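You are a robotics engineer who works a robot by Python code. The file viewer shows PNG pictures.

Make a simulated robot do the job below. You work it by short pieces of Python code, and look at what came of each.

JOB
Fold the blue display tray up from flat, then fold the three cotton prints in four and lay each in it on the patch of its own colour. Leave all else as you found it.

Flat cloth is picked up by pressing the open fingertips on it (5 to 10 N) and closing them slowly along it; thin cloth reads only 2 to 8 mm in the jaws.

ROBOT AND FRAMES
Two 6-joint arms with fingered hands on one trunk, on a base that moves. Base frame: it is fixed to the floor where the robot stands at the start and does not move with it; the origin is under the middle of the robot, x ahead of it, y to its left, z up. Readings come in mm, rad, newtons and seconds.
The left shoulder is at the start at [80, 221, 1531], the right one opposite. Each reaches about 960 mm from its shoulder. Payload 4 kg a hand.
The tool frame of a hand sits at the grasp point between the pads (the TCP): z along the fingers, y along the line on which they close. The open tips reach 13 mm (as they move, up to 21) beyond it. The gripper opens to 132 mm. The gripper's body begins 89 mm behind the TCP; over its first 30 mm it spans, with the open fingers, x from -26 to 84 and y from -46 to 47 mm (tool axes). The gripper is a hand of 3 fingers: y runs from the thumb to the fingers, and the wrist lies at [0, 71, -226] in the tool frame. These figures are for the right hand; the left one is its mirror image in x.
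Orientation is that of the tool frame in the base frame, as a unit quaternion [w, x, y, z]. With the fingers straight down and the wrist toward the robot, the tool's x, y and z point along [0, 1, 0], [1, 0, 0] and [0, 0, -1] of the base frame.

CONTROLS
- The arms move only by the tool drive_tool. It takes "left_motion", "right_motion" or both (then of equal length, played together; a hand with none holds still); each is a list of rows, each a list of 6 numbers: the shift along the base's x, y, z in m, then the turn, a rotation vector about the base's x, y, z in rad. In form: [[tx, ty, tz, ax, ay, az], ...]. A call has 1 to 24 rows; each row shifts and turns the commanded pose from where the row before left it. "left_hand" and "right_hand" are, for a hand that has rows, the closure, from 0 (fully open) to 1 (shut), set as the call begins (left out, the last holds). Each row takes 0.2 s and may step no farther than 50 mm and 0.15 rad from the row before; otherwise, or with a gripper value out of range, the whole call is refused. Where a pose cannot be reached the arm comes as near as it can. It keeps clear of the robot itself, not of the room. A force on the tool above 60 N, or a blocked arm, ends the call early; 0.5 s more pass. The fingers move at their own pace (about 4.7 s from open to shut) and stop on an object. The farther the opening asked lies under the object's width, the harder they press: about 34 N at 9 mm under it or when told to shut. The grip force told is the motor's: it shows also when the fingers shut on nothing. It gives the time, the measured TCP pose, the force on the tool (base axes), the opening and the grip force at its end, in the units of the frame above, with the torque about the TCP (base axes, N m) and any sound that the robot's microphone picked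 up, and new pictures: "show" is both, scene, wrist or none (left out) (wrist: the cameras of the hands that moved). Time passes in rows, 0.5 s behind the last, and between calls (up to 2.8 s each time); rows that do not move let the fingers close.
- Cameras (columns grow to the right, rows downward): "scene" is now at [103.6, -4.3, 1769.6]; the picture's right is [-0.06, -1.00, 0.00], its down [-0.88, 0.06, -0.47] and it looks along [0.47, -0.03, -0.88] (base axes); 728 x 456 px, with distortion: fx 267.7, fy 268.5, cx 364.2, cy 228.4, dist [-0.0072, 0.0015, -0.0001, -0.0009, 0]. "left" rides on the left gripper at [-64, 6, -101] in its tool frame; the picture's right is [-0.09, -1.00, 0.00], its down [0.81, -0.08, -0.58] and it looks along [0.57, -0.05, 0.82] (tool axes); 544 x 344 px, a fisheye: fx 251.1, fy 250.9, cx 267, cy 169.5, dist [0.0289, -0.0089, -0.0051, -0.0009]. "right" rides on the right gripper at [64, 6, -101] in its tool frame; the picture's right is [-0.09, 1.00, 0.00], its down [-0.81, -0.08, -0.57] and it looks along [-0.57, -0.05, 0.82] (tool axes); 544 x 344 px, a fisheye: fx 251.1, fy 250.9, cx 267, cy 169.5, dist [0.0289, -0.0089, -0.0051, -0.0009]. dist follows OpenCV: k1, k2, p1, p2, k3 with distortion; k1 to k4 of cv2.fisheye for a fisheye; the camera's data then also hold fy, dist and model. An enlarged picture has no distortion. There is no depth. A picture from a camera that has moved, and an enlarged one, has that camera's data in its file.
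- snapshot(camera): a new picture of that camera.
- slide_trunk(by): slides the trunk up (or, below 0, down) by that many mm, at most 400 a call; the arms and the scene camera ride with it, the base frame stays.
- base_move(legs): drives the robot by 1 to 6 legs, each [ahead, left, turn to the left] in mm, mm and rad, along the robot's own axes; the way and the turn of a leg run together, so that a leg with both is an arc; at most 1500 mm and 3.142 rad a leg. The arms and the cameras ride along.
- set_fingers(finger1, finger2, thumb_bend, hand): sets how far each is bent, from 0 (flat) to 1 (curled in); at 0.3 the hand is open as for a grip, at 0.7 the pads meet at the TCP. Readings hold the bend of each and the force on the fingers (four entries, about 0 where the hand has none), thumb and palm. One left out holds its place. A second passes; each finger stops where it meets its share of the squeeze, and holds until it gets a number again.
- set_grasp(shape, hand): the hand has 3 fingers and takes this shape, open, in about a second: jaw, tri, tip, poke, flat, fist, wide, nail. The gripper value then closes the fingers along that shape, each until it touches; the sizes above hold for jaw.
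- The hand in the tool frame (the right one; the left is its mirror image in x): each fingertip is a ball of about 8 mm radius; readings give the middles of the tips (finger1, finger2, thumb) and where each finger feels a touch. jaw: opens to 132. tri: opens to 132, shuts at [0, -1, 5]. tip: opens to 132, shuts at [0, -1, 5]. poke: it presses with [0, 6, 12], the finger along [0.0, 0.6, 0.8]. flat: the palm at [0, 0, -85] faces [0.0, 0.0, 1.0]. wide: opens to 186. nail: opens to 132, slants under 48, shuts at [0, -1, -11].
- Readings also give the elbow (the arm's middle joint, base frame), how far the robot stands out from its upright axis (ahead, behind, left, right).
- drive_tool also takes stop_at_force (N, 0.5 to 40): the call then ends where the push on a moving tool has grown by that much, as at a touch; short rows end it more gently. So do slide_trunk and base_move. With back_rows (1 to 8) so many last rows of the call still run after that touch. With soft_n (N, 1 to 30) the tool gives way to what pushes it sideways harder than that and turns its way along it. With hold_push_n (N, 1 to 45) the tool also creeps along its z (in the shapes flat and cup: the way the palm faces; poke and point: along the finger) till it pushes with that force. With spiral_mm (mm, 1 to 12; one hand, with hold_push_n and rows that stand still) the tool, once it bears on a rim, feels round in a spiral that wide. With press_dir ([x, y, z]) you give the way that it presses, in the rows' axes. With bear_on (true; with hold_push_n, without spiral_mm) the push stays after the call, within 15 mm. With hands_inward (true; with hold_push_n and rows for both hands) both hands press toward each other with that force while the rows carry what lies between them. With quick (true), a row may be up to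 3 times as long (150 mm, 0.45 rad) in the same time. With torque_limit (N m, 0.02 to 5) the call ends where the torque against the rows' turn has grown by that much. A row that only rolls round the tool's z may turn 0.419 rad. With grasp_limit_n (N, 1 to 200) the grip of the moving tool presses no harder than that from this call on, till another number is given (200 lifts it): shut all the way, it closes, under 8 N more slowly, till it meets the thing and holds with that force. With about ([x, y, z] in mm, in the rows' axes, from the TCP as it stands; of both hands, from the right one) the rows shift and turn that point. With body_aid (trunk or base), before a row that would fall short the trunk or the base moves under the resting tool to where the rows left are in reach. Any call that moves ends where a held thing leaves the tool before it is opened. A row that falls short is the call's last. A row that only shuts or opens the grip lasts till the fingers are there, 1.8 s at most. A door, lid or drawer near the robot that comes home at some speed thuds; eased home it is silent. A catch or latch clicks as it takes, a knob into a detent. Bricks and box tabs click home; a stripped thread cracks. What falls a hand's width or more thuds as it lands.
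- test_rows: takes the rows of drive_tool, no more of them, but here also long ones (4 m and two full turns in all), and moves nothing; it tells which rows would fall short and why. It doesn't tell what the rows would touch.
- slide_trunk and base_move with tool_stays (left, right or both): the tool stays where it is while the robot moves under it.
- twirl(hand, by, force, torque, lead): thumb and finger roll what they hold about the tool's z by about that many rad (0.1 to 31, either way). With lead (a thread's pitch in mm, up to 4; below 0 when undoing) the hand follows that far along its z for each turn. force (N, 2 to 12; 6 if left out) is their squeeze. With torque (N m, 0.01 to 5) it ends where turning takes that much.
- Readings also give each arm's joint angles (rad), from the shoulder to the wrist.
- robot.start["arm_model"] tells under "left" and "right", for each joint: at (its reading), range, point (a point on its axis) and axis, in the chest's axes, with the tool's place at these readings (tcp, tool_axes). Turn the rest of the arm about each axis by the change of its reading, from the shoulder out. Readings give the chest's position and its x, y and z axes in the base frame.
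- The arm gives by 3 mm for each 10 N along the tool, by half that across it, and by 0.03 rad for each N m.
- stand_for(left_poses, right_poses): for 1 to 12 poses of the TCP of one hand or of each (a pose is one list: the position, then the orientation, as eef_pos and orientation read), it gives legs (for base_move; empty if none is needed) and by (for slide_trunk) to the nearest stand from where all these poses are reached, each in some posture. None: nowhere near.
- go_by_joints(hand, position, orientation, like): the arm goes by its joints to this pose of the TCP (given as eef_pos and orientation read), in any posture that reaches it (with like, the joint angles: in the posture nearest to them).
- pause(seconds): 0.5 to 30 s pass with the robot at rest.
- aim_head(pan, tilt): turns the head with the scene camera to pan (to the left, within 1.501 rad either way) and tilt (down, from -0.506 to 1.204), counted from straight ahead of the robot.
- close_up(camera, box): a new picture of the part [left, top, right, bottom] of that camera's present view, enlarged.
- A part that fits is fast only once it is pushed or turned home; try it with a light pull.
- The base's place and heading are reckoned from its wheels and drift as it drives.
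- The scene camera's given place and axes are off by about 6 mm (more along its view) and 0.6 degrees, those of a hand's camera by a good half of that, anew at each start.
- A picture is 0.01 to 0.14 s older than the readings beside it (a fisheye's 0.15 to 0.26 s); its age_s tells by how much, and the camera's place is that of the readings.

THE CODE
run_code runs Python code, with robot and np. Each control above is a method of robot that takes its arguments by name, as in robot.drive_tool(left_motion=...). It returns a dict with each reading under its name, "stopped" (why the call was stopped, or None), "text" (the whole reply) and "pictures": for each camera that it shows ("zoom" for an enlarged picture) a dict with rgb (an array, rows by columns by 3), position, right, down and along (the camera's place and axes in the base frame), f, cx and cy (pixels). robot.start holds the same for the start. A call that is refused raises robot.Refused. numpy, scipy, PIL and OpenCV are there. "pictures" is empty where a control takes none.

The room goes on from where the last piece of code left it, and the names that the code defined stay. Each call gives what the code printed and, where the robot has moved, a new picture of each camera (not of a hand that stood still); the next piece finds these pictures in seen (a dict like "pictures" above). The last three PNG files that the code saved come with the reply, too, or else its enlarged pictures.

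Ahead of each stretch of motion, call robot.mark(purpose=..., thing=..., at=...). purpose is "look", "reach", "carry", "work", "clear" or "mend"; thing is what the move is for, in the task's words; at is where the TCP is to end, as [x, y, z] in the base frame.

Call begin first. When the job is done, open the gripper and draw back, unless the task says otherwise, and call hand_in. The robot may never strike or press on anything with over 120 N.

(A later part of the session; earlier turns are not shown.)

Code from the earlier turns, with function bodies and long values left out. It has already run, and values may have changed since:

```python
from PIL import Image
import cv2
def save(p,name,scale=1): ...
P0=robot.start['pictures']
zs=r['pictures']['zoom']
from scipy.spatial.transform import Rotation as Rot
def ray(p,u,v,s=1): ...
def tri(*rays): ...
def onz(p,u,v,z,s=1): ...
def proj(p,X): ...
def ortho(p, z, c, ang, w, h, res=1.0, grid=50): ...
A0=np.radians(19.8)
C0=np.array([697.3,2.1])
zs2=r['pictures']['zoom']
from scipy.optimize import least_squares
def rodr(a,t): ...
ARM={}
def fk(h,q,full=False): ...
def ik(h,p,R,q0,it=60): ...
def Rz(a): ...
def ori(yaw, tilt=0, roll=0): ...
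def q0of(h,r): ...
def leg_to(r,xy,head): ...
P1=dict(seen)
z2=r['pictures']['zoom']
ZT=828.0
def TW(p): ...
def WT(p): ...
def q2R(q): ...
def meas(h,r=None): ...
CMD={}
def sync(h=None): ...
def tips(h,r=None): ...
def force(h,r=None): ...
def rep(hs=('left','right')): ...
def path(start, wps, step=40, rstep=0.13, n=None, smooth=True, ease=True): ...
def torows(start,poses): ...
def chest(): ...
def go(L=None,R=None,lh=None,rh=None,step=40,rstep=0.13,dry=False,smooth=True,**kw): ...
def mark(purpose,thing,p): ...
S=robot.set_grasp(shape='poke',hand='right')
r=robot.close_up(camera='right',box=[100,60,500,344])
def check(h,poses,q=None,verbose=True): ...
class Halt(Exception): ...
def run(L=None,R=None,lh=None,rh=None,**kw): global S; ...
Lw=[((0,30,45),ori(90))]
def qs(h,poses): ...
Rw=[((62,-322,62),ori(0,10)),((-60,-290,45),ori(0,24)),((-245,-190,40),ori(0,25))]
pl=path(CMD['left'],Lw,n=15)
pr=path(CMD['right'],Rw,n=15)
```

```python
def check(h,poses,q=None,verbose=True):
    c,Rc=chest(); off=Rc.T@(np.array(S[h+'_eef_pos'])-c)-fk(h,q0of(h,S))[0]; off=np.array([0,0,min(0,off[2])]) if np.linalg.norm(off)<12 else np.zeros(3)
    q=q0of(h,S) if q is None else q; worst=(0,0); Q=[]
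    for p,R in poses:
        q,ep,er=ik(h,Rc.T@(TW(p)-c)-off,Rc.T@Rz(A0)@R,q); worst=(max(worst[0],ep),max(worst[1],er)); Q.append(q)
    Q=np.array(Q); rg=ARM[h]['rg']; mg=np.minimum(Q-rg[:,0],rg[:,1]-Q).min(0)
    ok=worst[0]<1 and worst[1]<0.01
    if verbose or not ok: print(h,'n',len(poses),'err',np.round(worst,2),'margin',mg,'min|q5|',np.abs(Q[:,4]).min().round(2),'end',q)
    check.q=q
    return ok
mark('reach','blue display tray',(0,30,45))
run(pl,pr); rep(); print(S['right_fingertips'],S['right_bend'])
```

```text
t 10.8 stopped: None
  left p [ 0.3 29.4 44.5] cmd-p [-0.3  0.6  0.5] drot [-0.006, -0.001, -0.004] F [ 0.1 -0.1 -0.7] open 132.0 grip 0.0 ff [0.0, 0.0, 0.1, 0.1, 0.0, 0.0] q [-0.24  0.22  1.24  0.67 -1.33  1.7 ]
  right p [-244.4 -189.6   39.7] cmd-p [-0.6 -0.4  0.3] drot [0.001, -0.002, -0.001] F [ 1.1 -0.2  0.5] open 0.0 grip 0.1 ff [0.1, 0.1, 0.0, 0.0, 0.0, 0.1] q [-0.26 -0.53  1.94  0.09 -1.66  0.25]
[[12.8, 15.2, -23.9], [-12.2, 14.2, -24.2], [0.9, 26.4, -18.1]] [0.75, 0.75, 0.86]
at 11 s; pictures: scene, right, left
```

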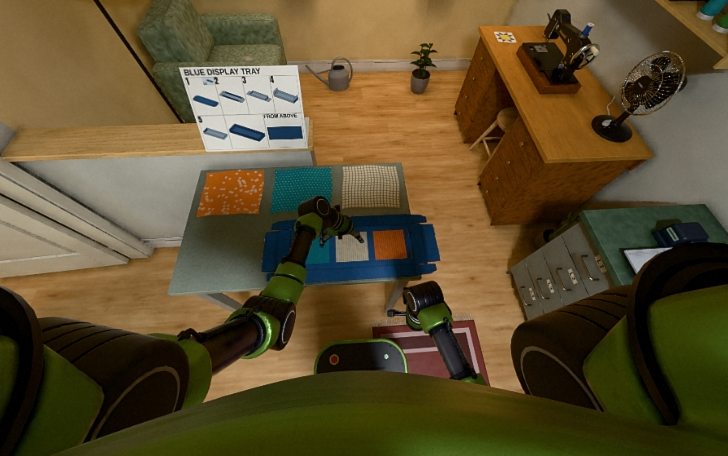

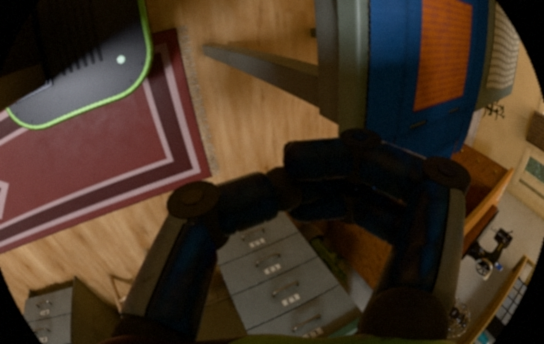

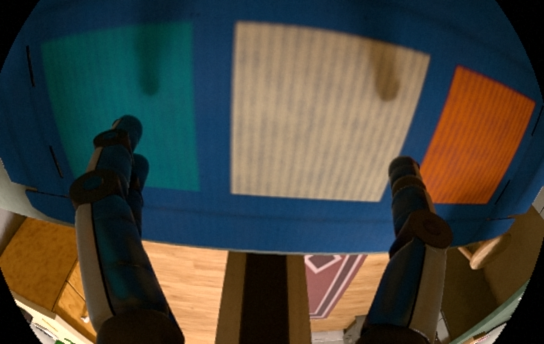

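```python
def toolcam(h,p,r=None):
    r=r or S; R=q2R(r[h+'_orientation']); o=np.array(r[h+'_eef_pos'])
    q=dict(p); q['position']=R.T@(np.array(p['position'])-o)
    for k in ('right','down','along'): q[k]=R.T@np.array(p[k])
    return q
def onx(p,u,v,x,s=1):
    o,d=ray(p,u,v,s); return o+d*(x-o[0])/d[0]
r=robot.close_up(camera='left',box=[40,90,240,344]); a=r['pictures']['zoom']; ta=toolcam('left',a); 
r=robot.close_up(camera='left',box=[340,130,500,344]); b=r['pictures']['zoom']; tb=toolcam('left',b)
r=robot.close_up(camera='right',box=[130,100,490,330]); c=r['pictures']['zoom']; tc=toolcam('right',c)
def side(p,x,y0=-110,y1=110,z0=-110,z1=30,res=0.2):
    yy,zz=np.meshgrid(np.arange(y0,y1,res),np.arange(z0,z1,res))
    uv=proj(p,np.stack([np.full(yy.size,x),yy.ravel(),zz.ravel()],1)).astype(np.float32).reshape(*yy.shape,2)
    im=cv2.remap(p['rgb'],uv[...,0],uv[...,1],cv2.INTER_CUBIC); im=np.ascontiguousarray((255*(im/255.)**0.6).astype(np.uint8))
    for y in range(y0,y1,10):
        cv2.line(im,(int((y-y0)/res),0),(int((y-y0)/res),im.shape[0]),(255,255,0) if y%50==0 else (110,110,60),1); cv2.putText(im,str(y),(int((y-y0)/res)+2,12),0,0.4,(255,255,255),1)
    for z in range(z0,z1,10):
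        cv2.line(im,(0,int((z-z0)/res)),(im.shape[1],int((z-z0)/res)),(255,255,0) if z%50==0 else (110,110,60),1); cv2.putText(im,str(z),(2,int((z-z0)/res)-2),0,0.4,(255,255,255),1)
    return im
tl=toolcam('left',seen['left']); tr=toolcam('right',seen['right'])
i1=side(tl,-4); i1[:,550:]=side(tl,-16)[:,550:]; Image.fromarray(i1).save('a.png')
i1=side(tr,4); i1[:,550:]=side(tr,16)[:,550:]; Image.fromarray(i1).save('b.png')
r=robot.close_up(camera='scene',box=[175,145,445,305]); zc=r['pictures']['zoom']; CL0=zc
Image.fromarray(ortho(zc,830,TW((130,200,0)),A0,1100,700,1.0)).save('c.png')
```

```text
at 11 s; pictures: a.png, b.png, c.png
```

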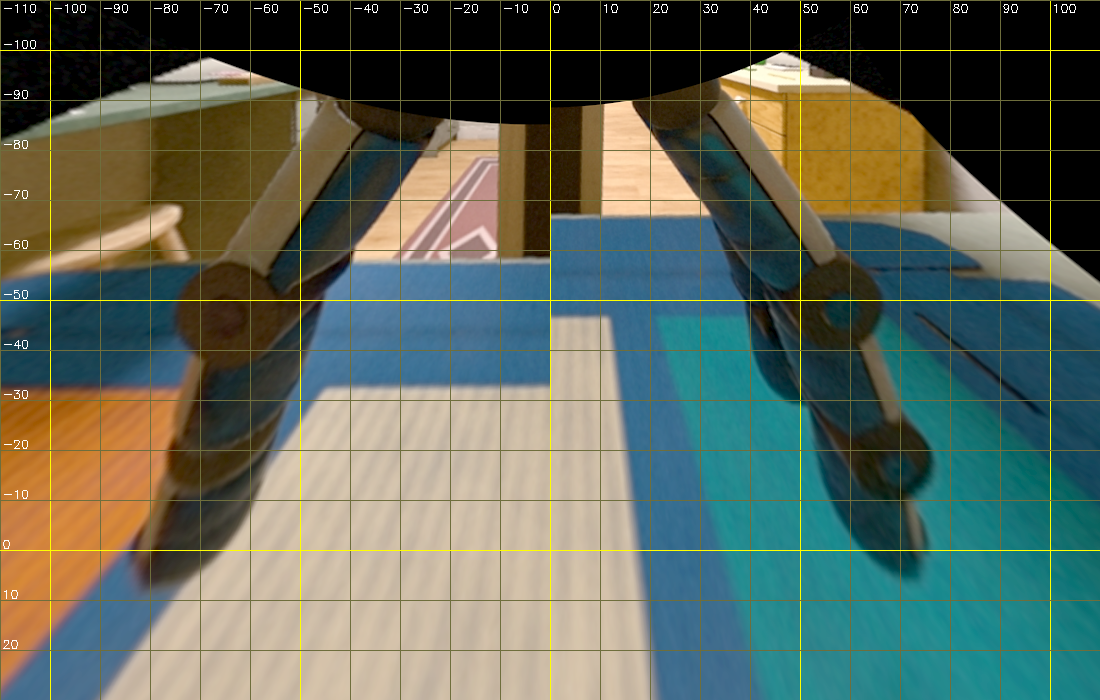

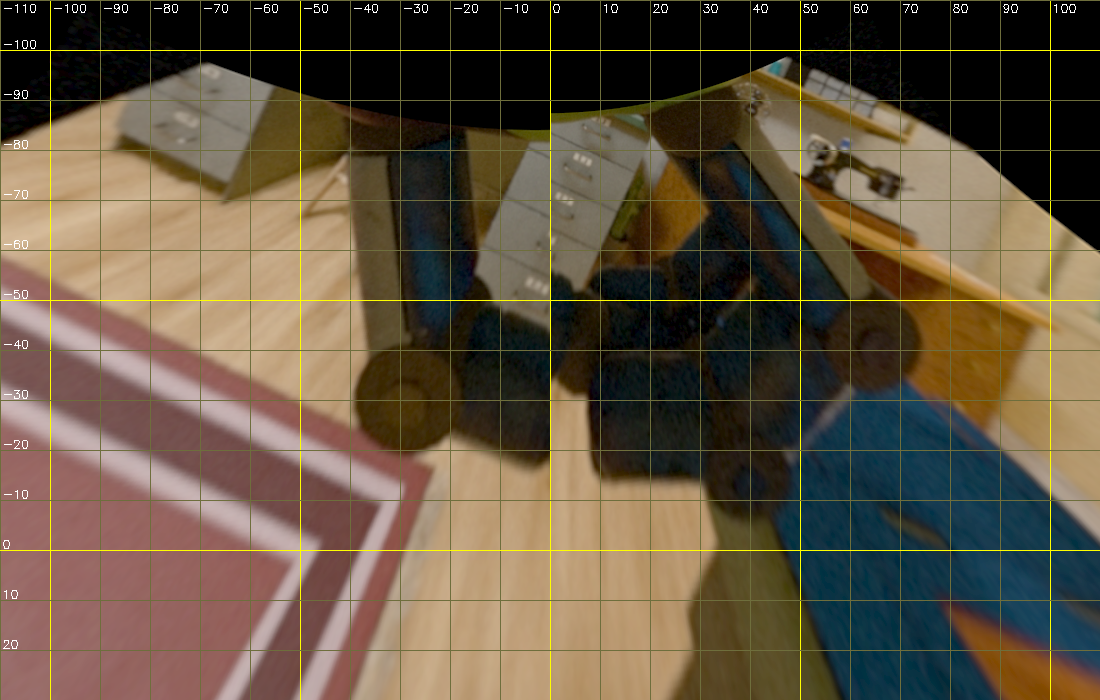

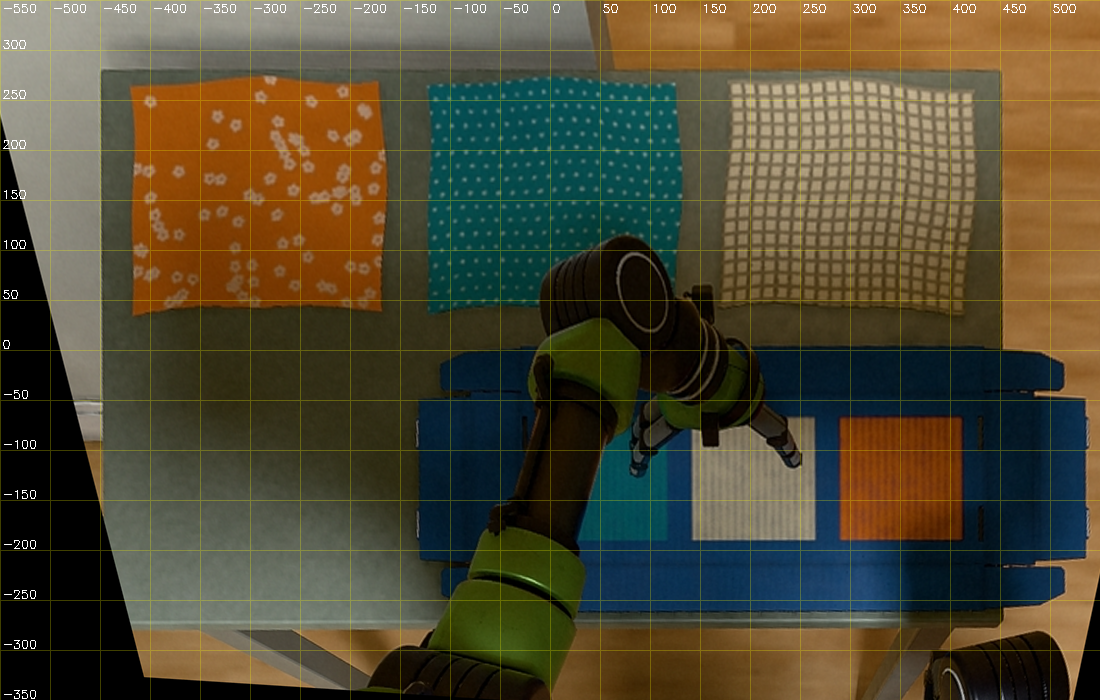

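```python
mark('reach','blue display tray',(0,30,14))
R90=ori(90)
run([((0,30,z),R90) for z in (39,34,29,25,22,20,18,16,14,12,10,8,6)],stop_at_force=8); rep(['left']); print(tips('left'),S['left_fingertips'])
```

```text
t 13.8 stopped: None
  left p [ 0.5 29.7  7. ] cmd-p [-0.5  0.3 -1. ] drot [-0.006, 0.001, -0.004] F [ 0.3 -0.3  2.7] open 132.0 grip 0.0 ff [0.2, 0.3, 0.0, 0.0, 1.4, 0.1] q [-0.23  0.26  1.08  0.69 -1.24  1.61]
[[ 12.08 103.96   2.95]
 [-12.21 103.77   2.62]
 [  0.8  -44.98   2.76]] [[-11.9, 74.2, 4.5], [12.4, 74.1, 4.8], [0.0, -74.7, 3.8]]
at 14 s; pictures: scene, left
```

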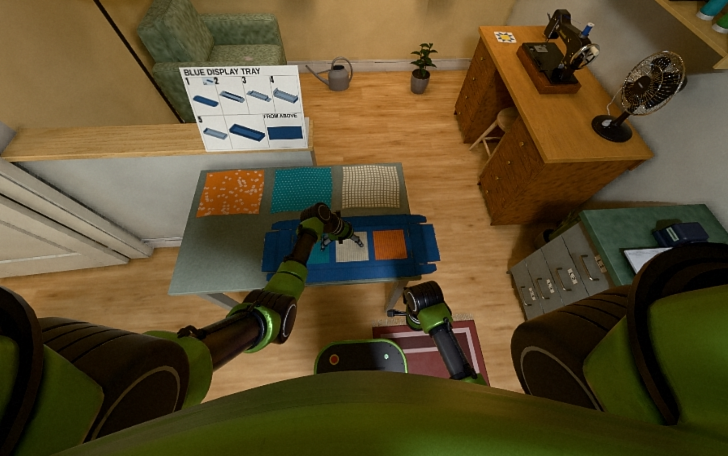

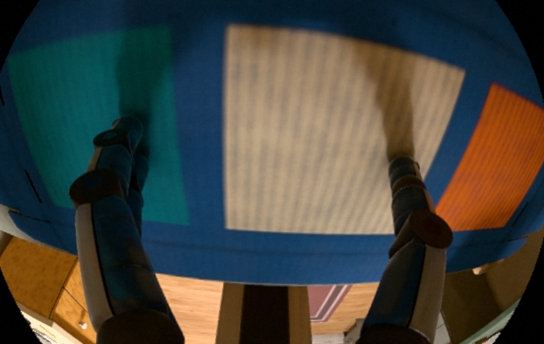

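```python
ZB=822.6
obs=[]
def addobs(cam,p,grp): obs.append(dict(cam=cam,p=p,grp=grp))
addobs('left',P0['left'],0); addobs('right',P0['right'],0); addobs('scene',zs,0); addobs('scene',zs2,0)
addobs('left',P1['left'],1); addobs('right',P1['right'],1); addobs('scene',z2,1); addobs('left',seen['left'],1)
def fromtool(t,p,R):
    q=dict(t); Rw=Rz(A0)@R; q['position']=TW(p)+Rw@t['position']
    for k in ('right','down','along'): q[k]=Rw@t[k]
    return q
addobs('left',fromtool(tl,(0.3,29.4,44.5),Rot.from_rotvec([0.006,0.001,0.004]).as_matrix()@ori(90)),1)
addobs('right',fromtool(tr,(-244.4,-189.6,39.7),Rot.from_rotvec([-0.001,0.002,0.001]).as_matrix()@ori(0,25)),1)
def corr(p,d):
    q=dict(p); Rc=np.stack([p['right'],p['down'],p['along']],1).astype(float)
    U,_,Vt=np.linalg.svd(Rc); Rc=U@Vt
    q['position']=np.array(p['position'])+Rc@d[:3]; R2=Rc@Rot.from_rotvec(d[3:]/1000).as_matrix()
    q['right'],q['down'],q['along']=R2.T; return q
def lines(g):
    s,pit,W,Le,Wf=g  # half patch, pitch, half blank width, half length to the inner wall's edge, spare
    L=[]
    for c in (-pit,0,pit):
        L+=[((-s,c-s),(-s,c+s)),((s,c-s),(s,c+s)),((-s,c-s),(s,c-s)),((-s,c+s),(s,c+s))]
    L+=[((W,-228),(W,228)),((-W,-228),(-W,228)),((-26,Le),(26,Le)),((-26,-Le),(26,-Le)),((66,Le),(76,Le)),((-66,Le),(-76,Le)),((66,-Le),(76,-Le)),((-66,-Le),(-76,-Le))]
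    return np.array(L,float)
def unpack(x): return dict(scene=x[0:6],left=x[6:12],right=x[12:18]),[x[18:21],x[21:24]],x[24:29]
def w3(pts,ps): return np.c_[(Rz(A0+ps[2]/1000)[:2,:2]@pts.T).T+C0+ps[:2],np.full(len(pts),ZB)]
def blueness(c): c=c.astype(float)+8; return (c[...,2]-np.maximum(c[...,0],c[...,1]))/c.sum(-1)
def match(x,rng):
    cs,ps,g=unpack(x); Ls=lines(g); M=[]
    for oi,o in enumerate(obs):
        p=corr(o['p'],cs[o['cam']]); B=cv2.GaussianBlur(blueness(p['rgb']).astype(np.float32),(0,0),0.8); H,W=B.shape
        for li,(a,b) in enumerate(Ls):
            n=np.array([-(b-a)[1],(b-a)[0]]);n/=np.linalg.norm(n)
            for t in np.linspace(0.1,0.9,max(2,int(np.linalg.norm(b-a)/12))):
                ss=np.arange(-rng,rng+.01,0.25); uv=proj(p,w3(a+t*(b-a)+ss[:,None]*n,ps[o['grp']]))
                if uv.min()<2 or uv[:,0].max()>W-3 or uv[:,1].max()>H-3: continue
                v=cv2.remap(B,uv[:,0].astype(np.float32)[None],uv[:,1].astype(np.float32)[None],cv2.INTER_LINEAR)[0]
                col=cv2.remap(p['rgb'],uv[:,0].astype(np.float32)[None],uv[:,1].astype(np.float32)[None],cv2.INTER_LINEAR)[0].astype(float)
                lo,hi=sorted([v[:4].mean(),v[-4:].mean()])
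                if hi-lo<0.12 or hi<0.12: continue
                gcol=np.linalg.norm(cv2.GaussianBlur(np.gradient(col,axis=0),(1,0),sigmaX=0.1,sigmaY=4),axis=1); k=gcol.argmax()
                if k<4 or k>len(ss)-5: continue
                M.append((oi,li,t,uv[k],n))
    return M
def resid(x,M):
    cs,ps,g=unpack(x); Ls=lines(g); out=[]
    for oi,o in enumerate(obs):
        m=[k for k in M if k[0]==oi]
        if not m: continue
        p=corr(o['p'],cs[o['cam']]); a=Ls[[k[1] for k in m]]; t=np.array([k[2] for k in m])[:,None]; n=np.array([k[4] for k in m]); uv=np.array([k[3] for k in m])
        P=a[:,0]+t*(a[:,1]-a[:,0]); d=(a[:,1]-a[:,0]); d/=np.linalg.norm(d,axis=1)[:,None]
        u0=proj(p,w3(P,ps[o['grp']])); ut=proj(p,w3(P+d,ps[o['grp']]))-u0; un=proj(p,w3(P+n,ps[o['grp']]))-u0
        nn=np.c_[-ut[:,1],ut[:,0]]; nn/=np.linalg.norm(nn,axis=1)[:,None]
        out.append(((uv-u0)*nn).sum(1)/np.abs((un*nn).sum(1))/1.0/np.sqrt(len(m)/12))
    pri=np.r_[x[0:3]/6,x[3:6]/8,x[6:9]/3,x[9:12]/5,x[12:15]/3,x[15:18]/5]
    return np.r_[np.concatenate(out),pri,x[28]]
x=np.r_[np.zeros(18),3,0,0,3,-2,0,62,149.3,133.5,336,0]
for rng in (10,9,6,4,4):
    M=match(x,rng); sol=least_squares(resid,x,args=(M,),loss='soft_l1',f_scale=0.5); x=sol.x
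    print(len(M),round(sol.cost,1),x)
CAL,ps,g=unpack(x); print([sum(k[0]==i for k in M) for i in range(len(obs))])
cc=C0+ps[1][:2]; aa=A0+ps[1][2]/1000
a=ortho(corr(P1['left'],CAL['left']),ZB,cc,aa,760,400,0.5); b=ortho(corr(P1['right'],CAL['right']),ZB,cc,aa,760,400,0.5); a[:,760:]=b[:,760:]
s_=ortho(corr(z2,CAL['scene']),ZB,cc,aa,760,400,0.5)
Image.fromarray(s_).save('a.png'); Image.fromarray(cv2.addWeighted(a,0.5,s_,0.7,0)).save('b.png')
```

```text
707 43.7 [  5.44   1.69  -7.88   0.11  -0.78 -12.12  -2.83  -3.74  -1.22   3.64   5.08   0.06   4.59  -0.41   1.32   0.89  -5.47   2.68   2.6   -2.54  16.91
   3.97  -6.79  14.71  62.41 150.27 134.56 337.56   0.  ]
780 42.5 [  8.01   6.48 -11.2    4.21  -2.63 -12.48  -2.87  -2.86  -0.78   5.92   4.98   0.2    2.74   0.68   0.82   0.31  -3.59   2.92   2.67  -2.86  19.04
   3.32  -7.35  15.93  62.63 150.67 135.59 338.33   0.  ]
800 26.7 [  7.49   8.52 -11.53   5.89  -2.06 -12.76  -2.74  -2.88  -0.67   5.88   4.61  -0.15   2.69   0.89   1.32   0.35  -2.02   1.69   2.68  -2.87  19.82
   3.3   -7.4   16.03  62.63 150.72 135.5  338.35   0.  ]
718 16.1 [  6.01   4.49 -10.37   2.58  -0.53 -13.2   -2.76  -2.99  -0.84   7.59   6.08  -0.01   3.1    0.84   0.77   0.14  -3.53   2.19   2.86  -3.22  19.09
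   3.95  -7.48  16.33  62.56 150.55 134.94 338.19   0.  ]
727 17.2 [  6.33   4.66 -11.43   2.61  -0.67 -13.19  -2.83  -2.75  -0.93   8.03   6.54   0.56   3.58   0.77   1.55  -1.22  -3.47   2.04   2.78  -3.33  19.22
   3.79  -7.66  16.16  62.62 150.73 135.07 338.46   0.  ]
[10, 6, 109, 158, 22, 8, 211, 83, 103, 17]
at 14 s; pictures: a.png, b.png
```

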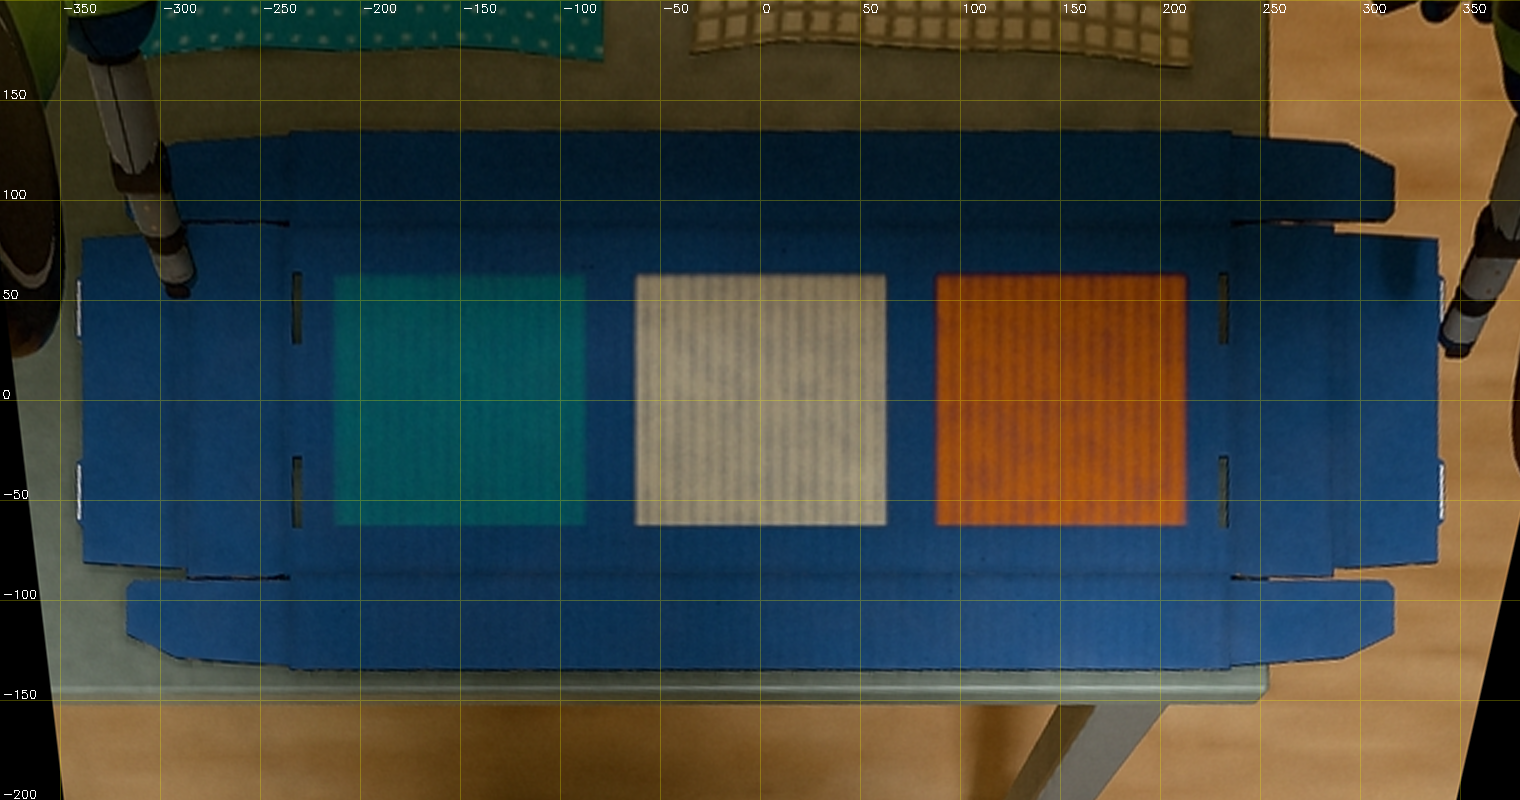

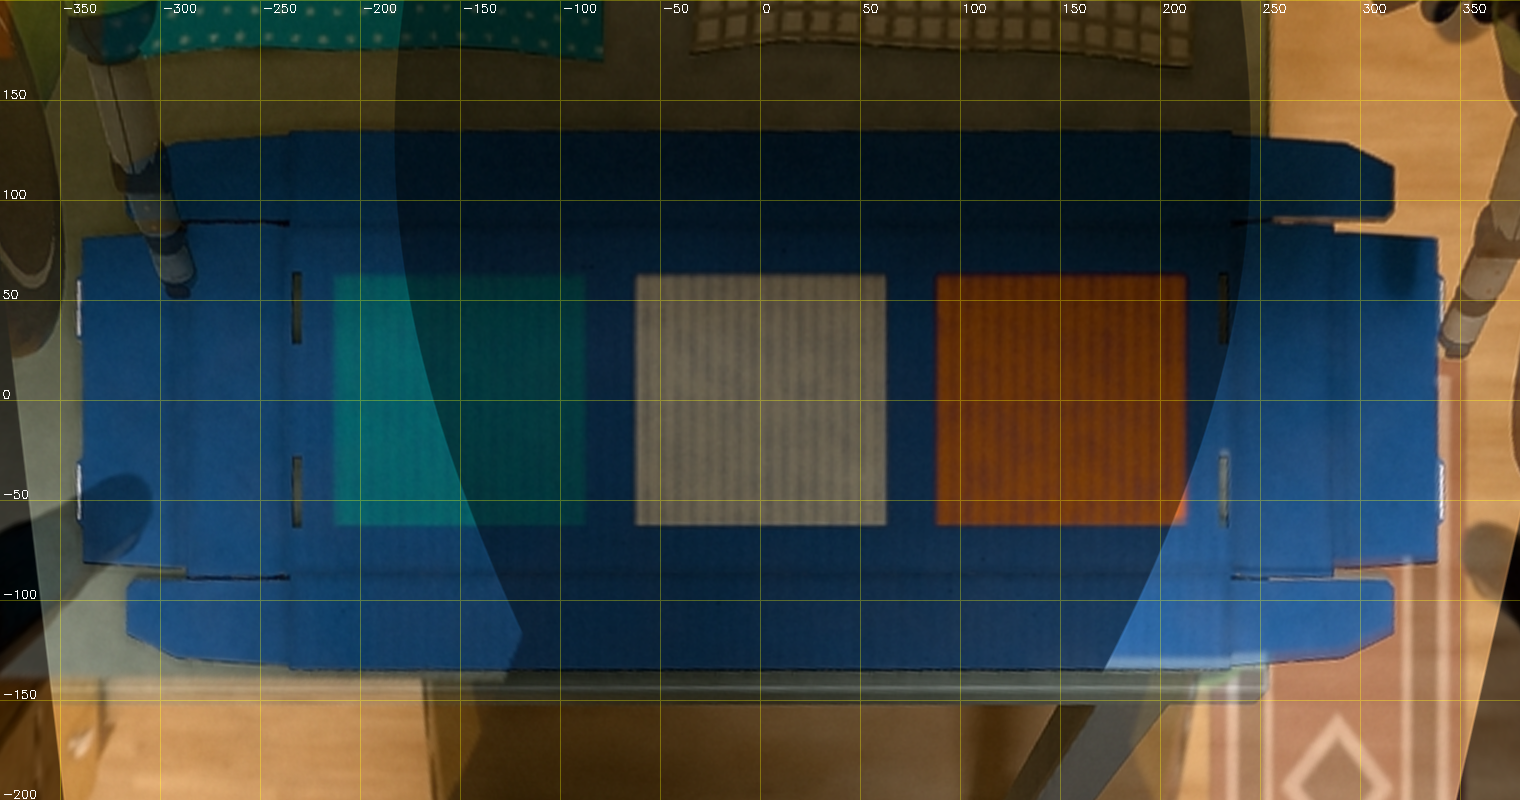

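```python
def reframe(c,a,z):
    global C0,A0,ZT
    W={h:(TW(CMD[h][0]),Rz(A0)@CMD[h][1]) for h in CMD}
    C0=np.array(c);A0=a;ZT=z
    for h in W: CMD[h]=(WT(W[h][0]),Rz(-A0)@W[h][1])
reframe(cc,aa,820.0)
print(CMD['left'][0],CMD['right'][0])
pL,RL=CMD['left']
mark('work','blue display tray',pL+[-76,-46,-3])
poses=[(pL+[0,0,-2],RL),(pL+[0,0,-3.5],RL)]; poses+=path(poses[-1],[(pL+[-76,-46,-3.5],RL)],step=14)
run(poses); rep(['left']); print(tips('left'))
def look(box,cam='scene'):
    return corr(robot.close_up(camera=cam,box=box)['pictures']['zoom'],CAL[cam])
def boxof(pts,cam='scene',pad=4):
    p=robot.snapshot(camera=cam)['pictures'][cam]; uv=proj(corr(p,CAL[cam]),[TW(q) for q in pts]); H,W=p['rgb'].shape[:2]
    return [int(max(0,uv[:,0].min()-pad)),int(max(0,uv[:,1].min()-pad)),int(min(W,uv[:,0].max()+pad)),int(min(H,uv[:,1].max()+pad))]
def top(c,w,h,z=2.6,res=0.5,name='a.png',gamma=0.8,grid=50):
    p=look(boxof([(c[0]+i*h/2,c[1]+j*w/2,z) for i in(-1,1) for j in (-1,1)]))
    im=ortho(p,ZT+z,TW((c[0],c[1],0)),A0,w,h,res,grid); im=(255*(im/255.)**gamma).astype(np.uint8); Image.fromarray(im).save(name); return p
pz=top((-50,-50),760,400)
```

```text
[-0.35 38.5  14.  ] [-248.87 -177.51   48.  ]
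t 16.3 stopped: None
  left p [-73.6  -7.9  13.9] cmd-p [-2.7  0.4 -3.4] drot [-0.003, 0.005, -0.006] F [2.8 2.5 8.9] open 131.0 grip 0.0 ff [2.0, 1.9, 0.0, 0.0, 5.0, 0.0] q [-0.39  0.09  1.29  0.67 -1.17  1.77]
[[-61.01  66.21   9.7 ]
 [-85.3   66.35   9.28]
 [-74.35 -82.57   9.86]]
at 16 s; pictures: scene, left, a.png
```

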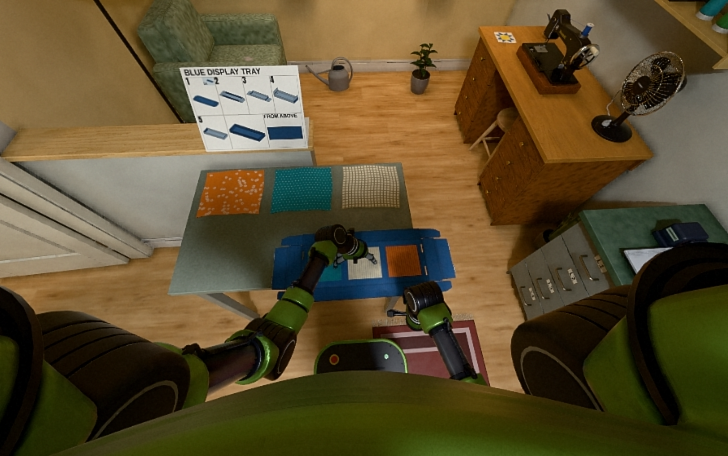

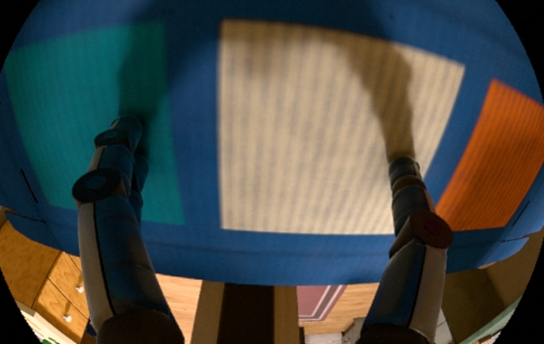

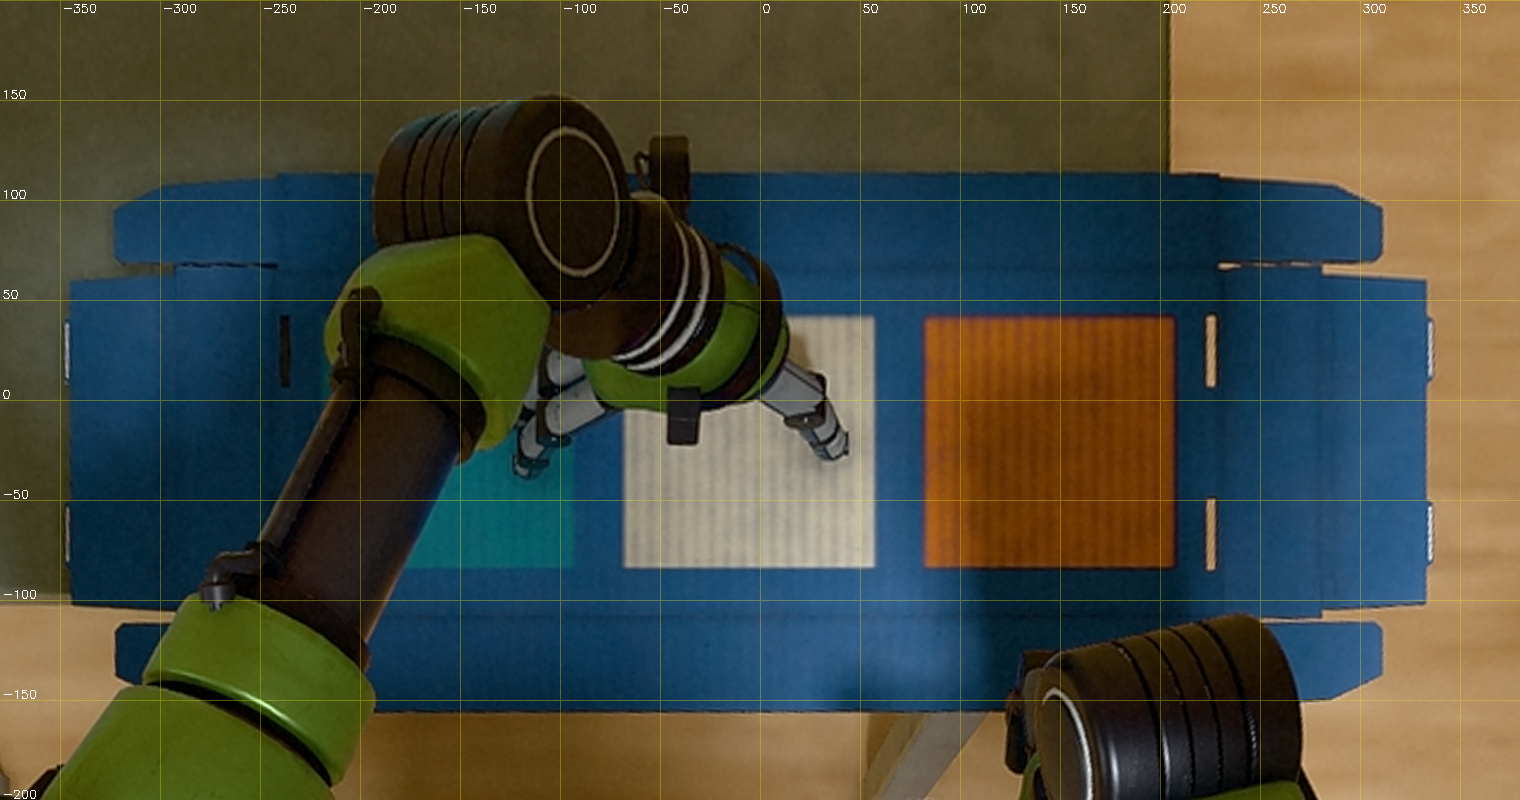

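```python
TC=np.array([-71.,-44.,0])
mark('reach','long wall of the blue display tray',(-225,-200,-10))
S=robot.set_fingers(finger1=0.2,finger2=0.2,thumb_bend=0.8,hand='right'); print(S['right_fingertips'],S['right_bend'],S['clock'])
def sideview(h,name='a.png'):
    p=corr(robot.snapshot(camera=h)['pictures'][h],CAL[h]); t=toolcam(h,p); sg=1 if h=='right' else -1
    i1=side(t,4*sg); i1[:,700:]=side(t,16*sg)[:,700:]; Image.fromarray(i1).save(name)
sideview('right')
```

```text
[[12.2, 13.6, -14.6], [-11.9, 13.5, -14.8], [-0.3, 18.8, -13.1]] [0.72, 0.72, 0.86] 17.8
at 18 s; pictures: scene, a.png
```

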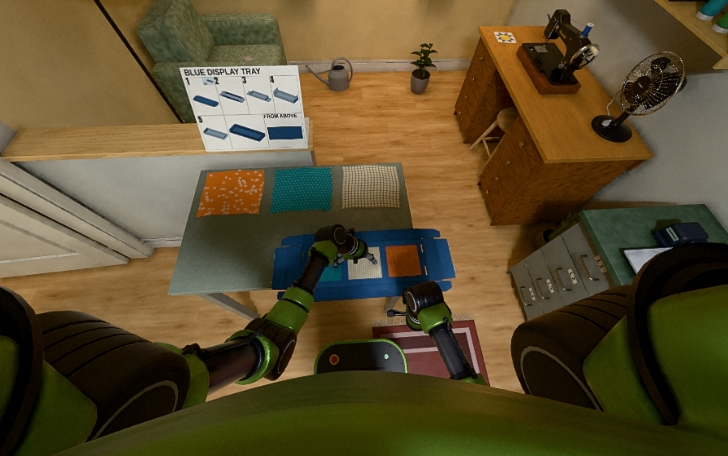

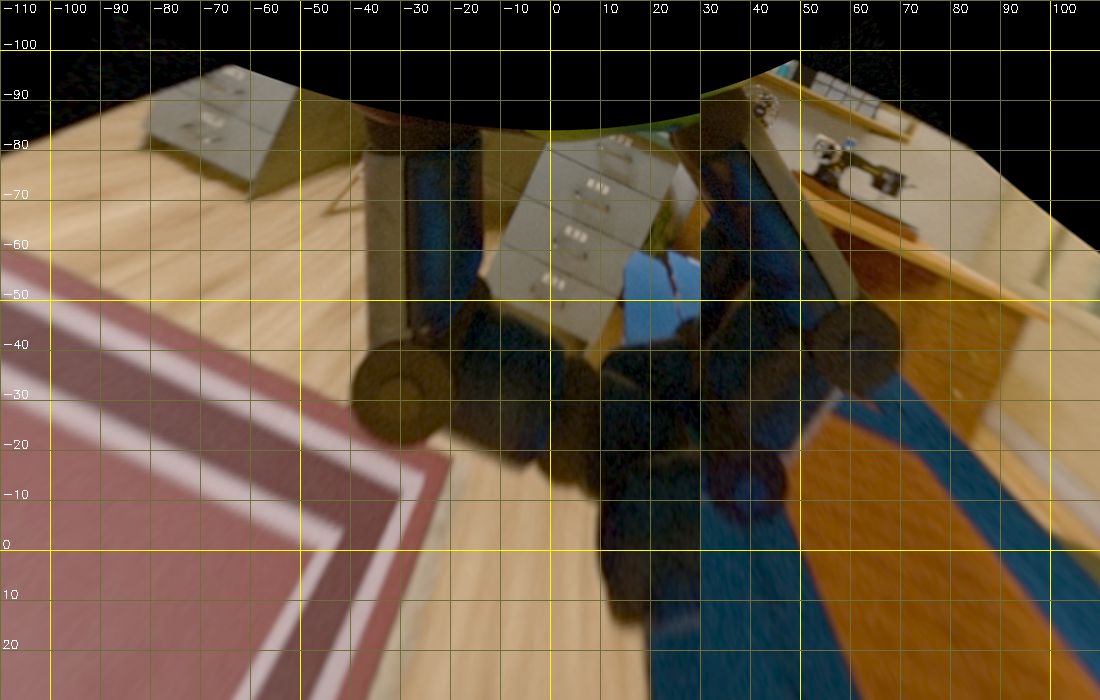

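```python
S=robot.pause(seconds=1.0); print(S['right_fingertips'],S['right_bend'],S['right_finger forces'],S['clock'])
sideview('right')
```

```text
[[11.9, 17.0, -11.4], [-11.9, 16.9, -12.0], [0.1, 18.0, -11.3]] [0.7, 0.7, 0.84] [0.1, 0.0, 0.0, 0.1, 0.0, 0.1] 18.8
at 19 s; pictures: scene, a.png
```

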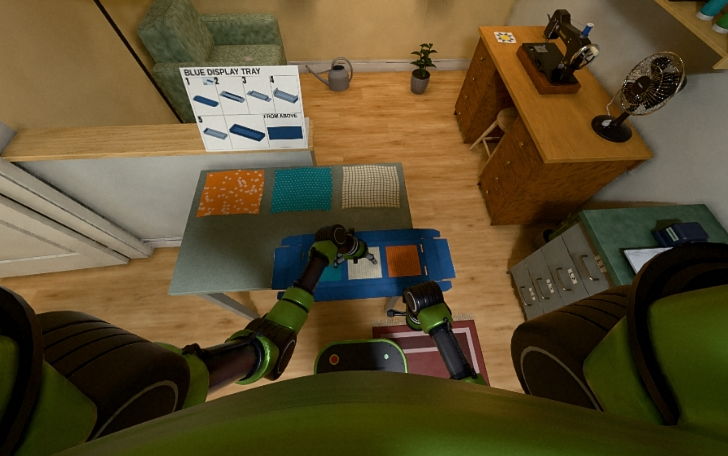

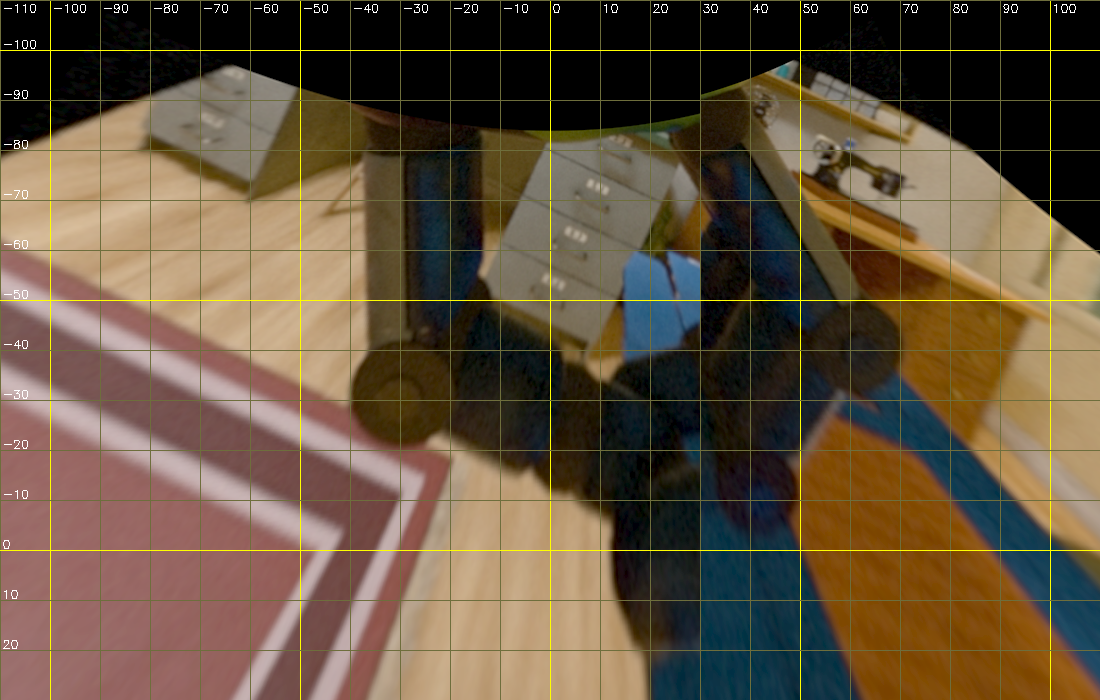

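```python
mark('mend','right hand fingers',CMD['right'][0])
S=robot.set_grasp(shape='jaw',hand='right'); print(S['right_fingertips'],S['right_bend'],S['right_finger forces'],S['clock'],S['right_opening'])
```

```text
[[11.9, 74.2, 5.3], [-11.8, 74.5, 4.7], [0.0, -73.5, 4.9]] [0.29, 0.29, 0.3] [0.1, 0.0, 0.0, 0.0, 0.0, 0.0] 19.7 131.5
at 20 s; pictures: scene, right
```

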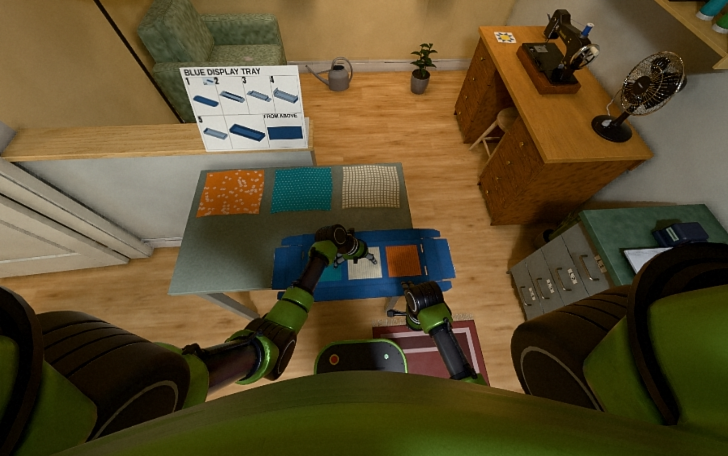

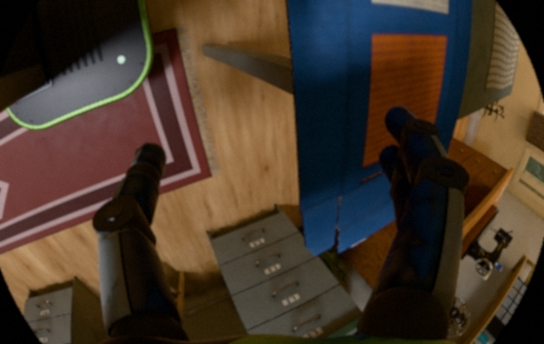

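```python
mark('reach','long wall of the blue display tray',(-225,-200,-10))
S=robot.set_fingers(finger1=0.25,finger2=0.25,thumb_bend=0.76,hand='right'); print(S['right_fingertips'],S['right_bend'],S['right_finger forces'],S['clock'])
sideview('right')
```

```text
[[11.9, 78.5, 3.7], [-12.5, 78.6, 2.9], [-0.1, 0.3, 0.4]] [0.25, 0.25, 0.76] [0.1, 0.0, 0.0, 0.1, 0.1, 0.0] 20.9
at 21 s; pictures: scene, right, a.png
```

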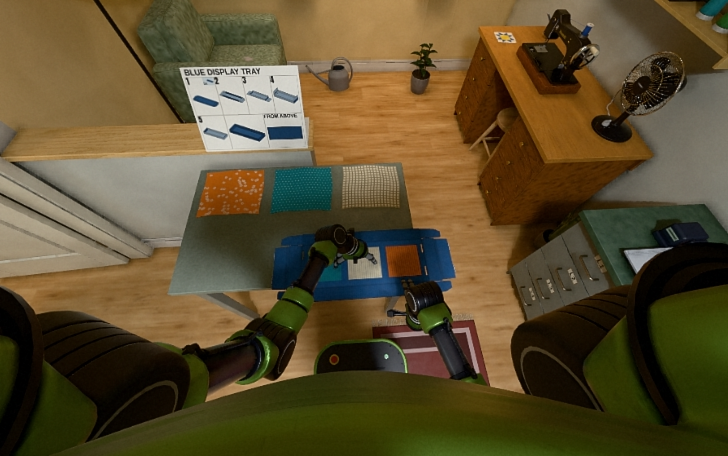

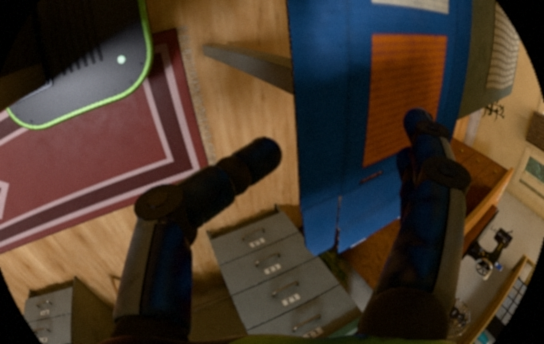

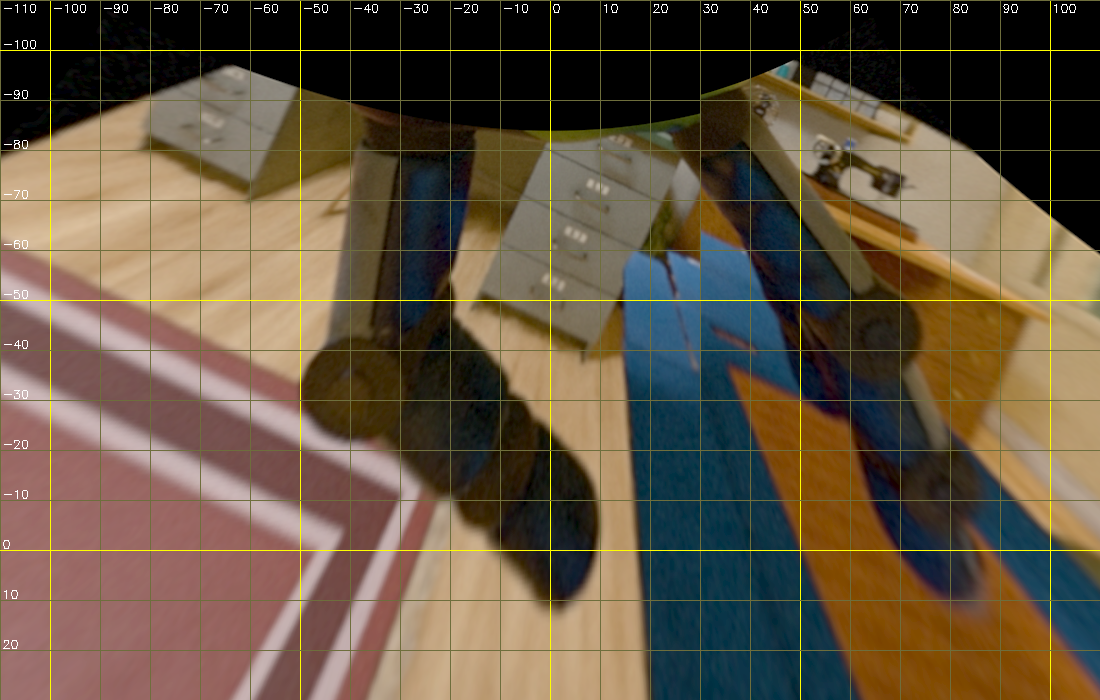

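```python
HZ=2.0
def arcN(th,r=37,off=10,Y=-195):
    t=np.radians(th); return np.array([TC[0]-87-r*np.cos(t)-off*np.sin(t),Y,HZ+r*np.sin(t)-off*np.cos(t)])
Rn=ori(0,25)
mark('reach','near long wall of the blue display tray',arcN(-8))
pre=path(CMD['right'],[((-238,-190,10),Rn),((-222,-195,-13),Rn),(arcN(-8),Rn)],step=22)
pL,RL=CMD['left']; hold=(pL+[2,0,-3.5],RL)
run(path(CMD['left'],[hold],n=len(pre)),pre); rep()
mark('work','near long wall of the blue display tray',arcN(115))
run(None,[(arcN(t),Rn) for t in (0,10,22,36,50,64,78,92,104,112,115)]); rep()
sideview('right','a.png')
```

```text
t 23.6 stopped: None
  left p [-73.1  -8.5  13.6] cmd-p [-1.2  1.  -6.6] drot [-0.001, 0.004, -0.006] F [-1.7  3.3 16.1] open 131.5 grip 0.1 ff [3.2, 4.4, 0.0, 0.0, 8.5, 0.1] q [-0.39  0.1   1.28  0.67 -1.17  1.77]
  right p [-193.4 -195.1  -13.6] cmd-p [0.1 0.1 0.5] drot [0.002, 0.001, -0.0] F [0.4 0.7 0.2] open 65.5 grip 0.4 ff [0.0, 0.0, 0.0, 0.1, 0.7, 0.1] q [-0.13 -0.35  1.64  0.04 -1.55  0.1 ]
t 26.5 stopped: None
  left p [-63.6 -10.   21. ] cmd-p [-10.7   2.5 -14. ] drot [-0.003, 0.019, -0.016] F [14.1  4.1 28.4] open 131.5 grip 0.1 ff [1.3, 13.4, 0.0, 0.0, 14.6, 0.0] q [-0.39  0.1   1.3   0.67 -1.17  1.77]
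  right p [-157.1 -198.8   34.5] cmd-p [5.7 3.8 5.3] drot [0.003, -0.013, 0.002] F [-11.   -9.  -13.9] open 62.4 grip 9.2 ff [0.1, 0.0, 0.0, 0.0, 18.6, 0.1] q [-0.1  -0.29  1.74  0.04 -1.73  0.09]
at 27 s; pictures: scene, right, left, a.png
```

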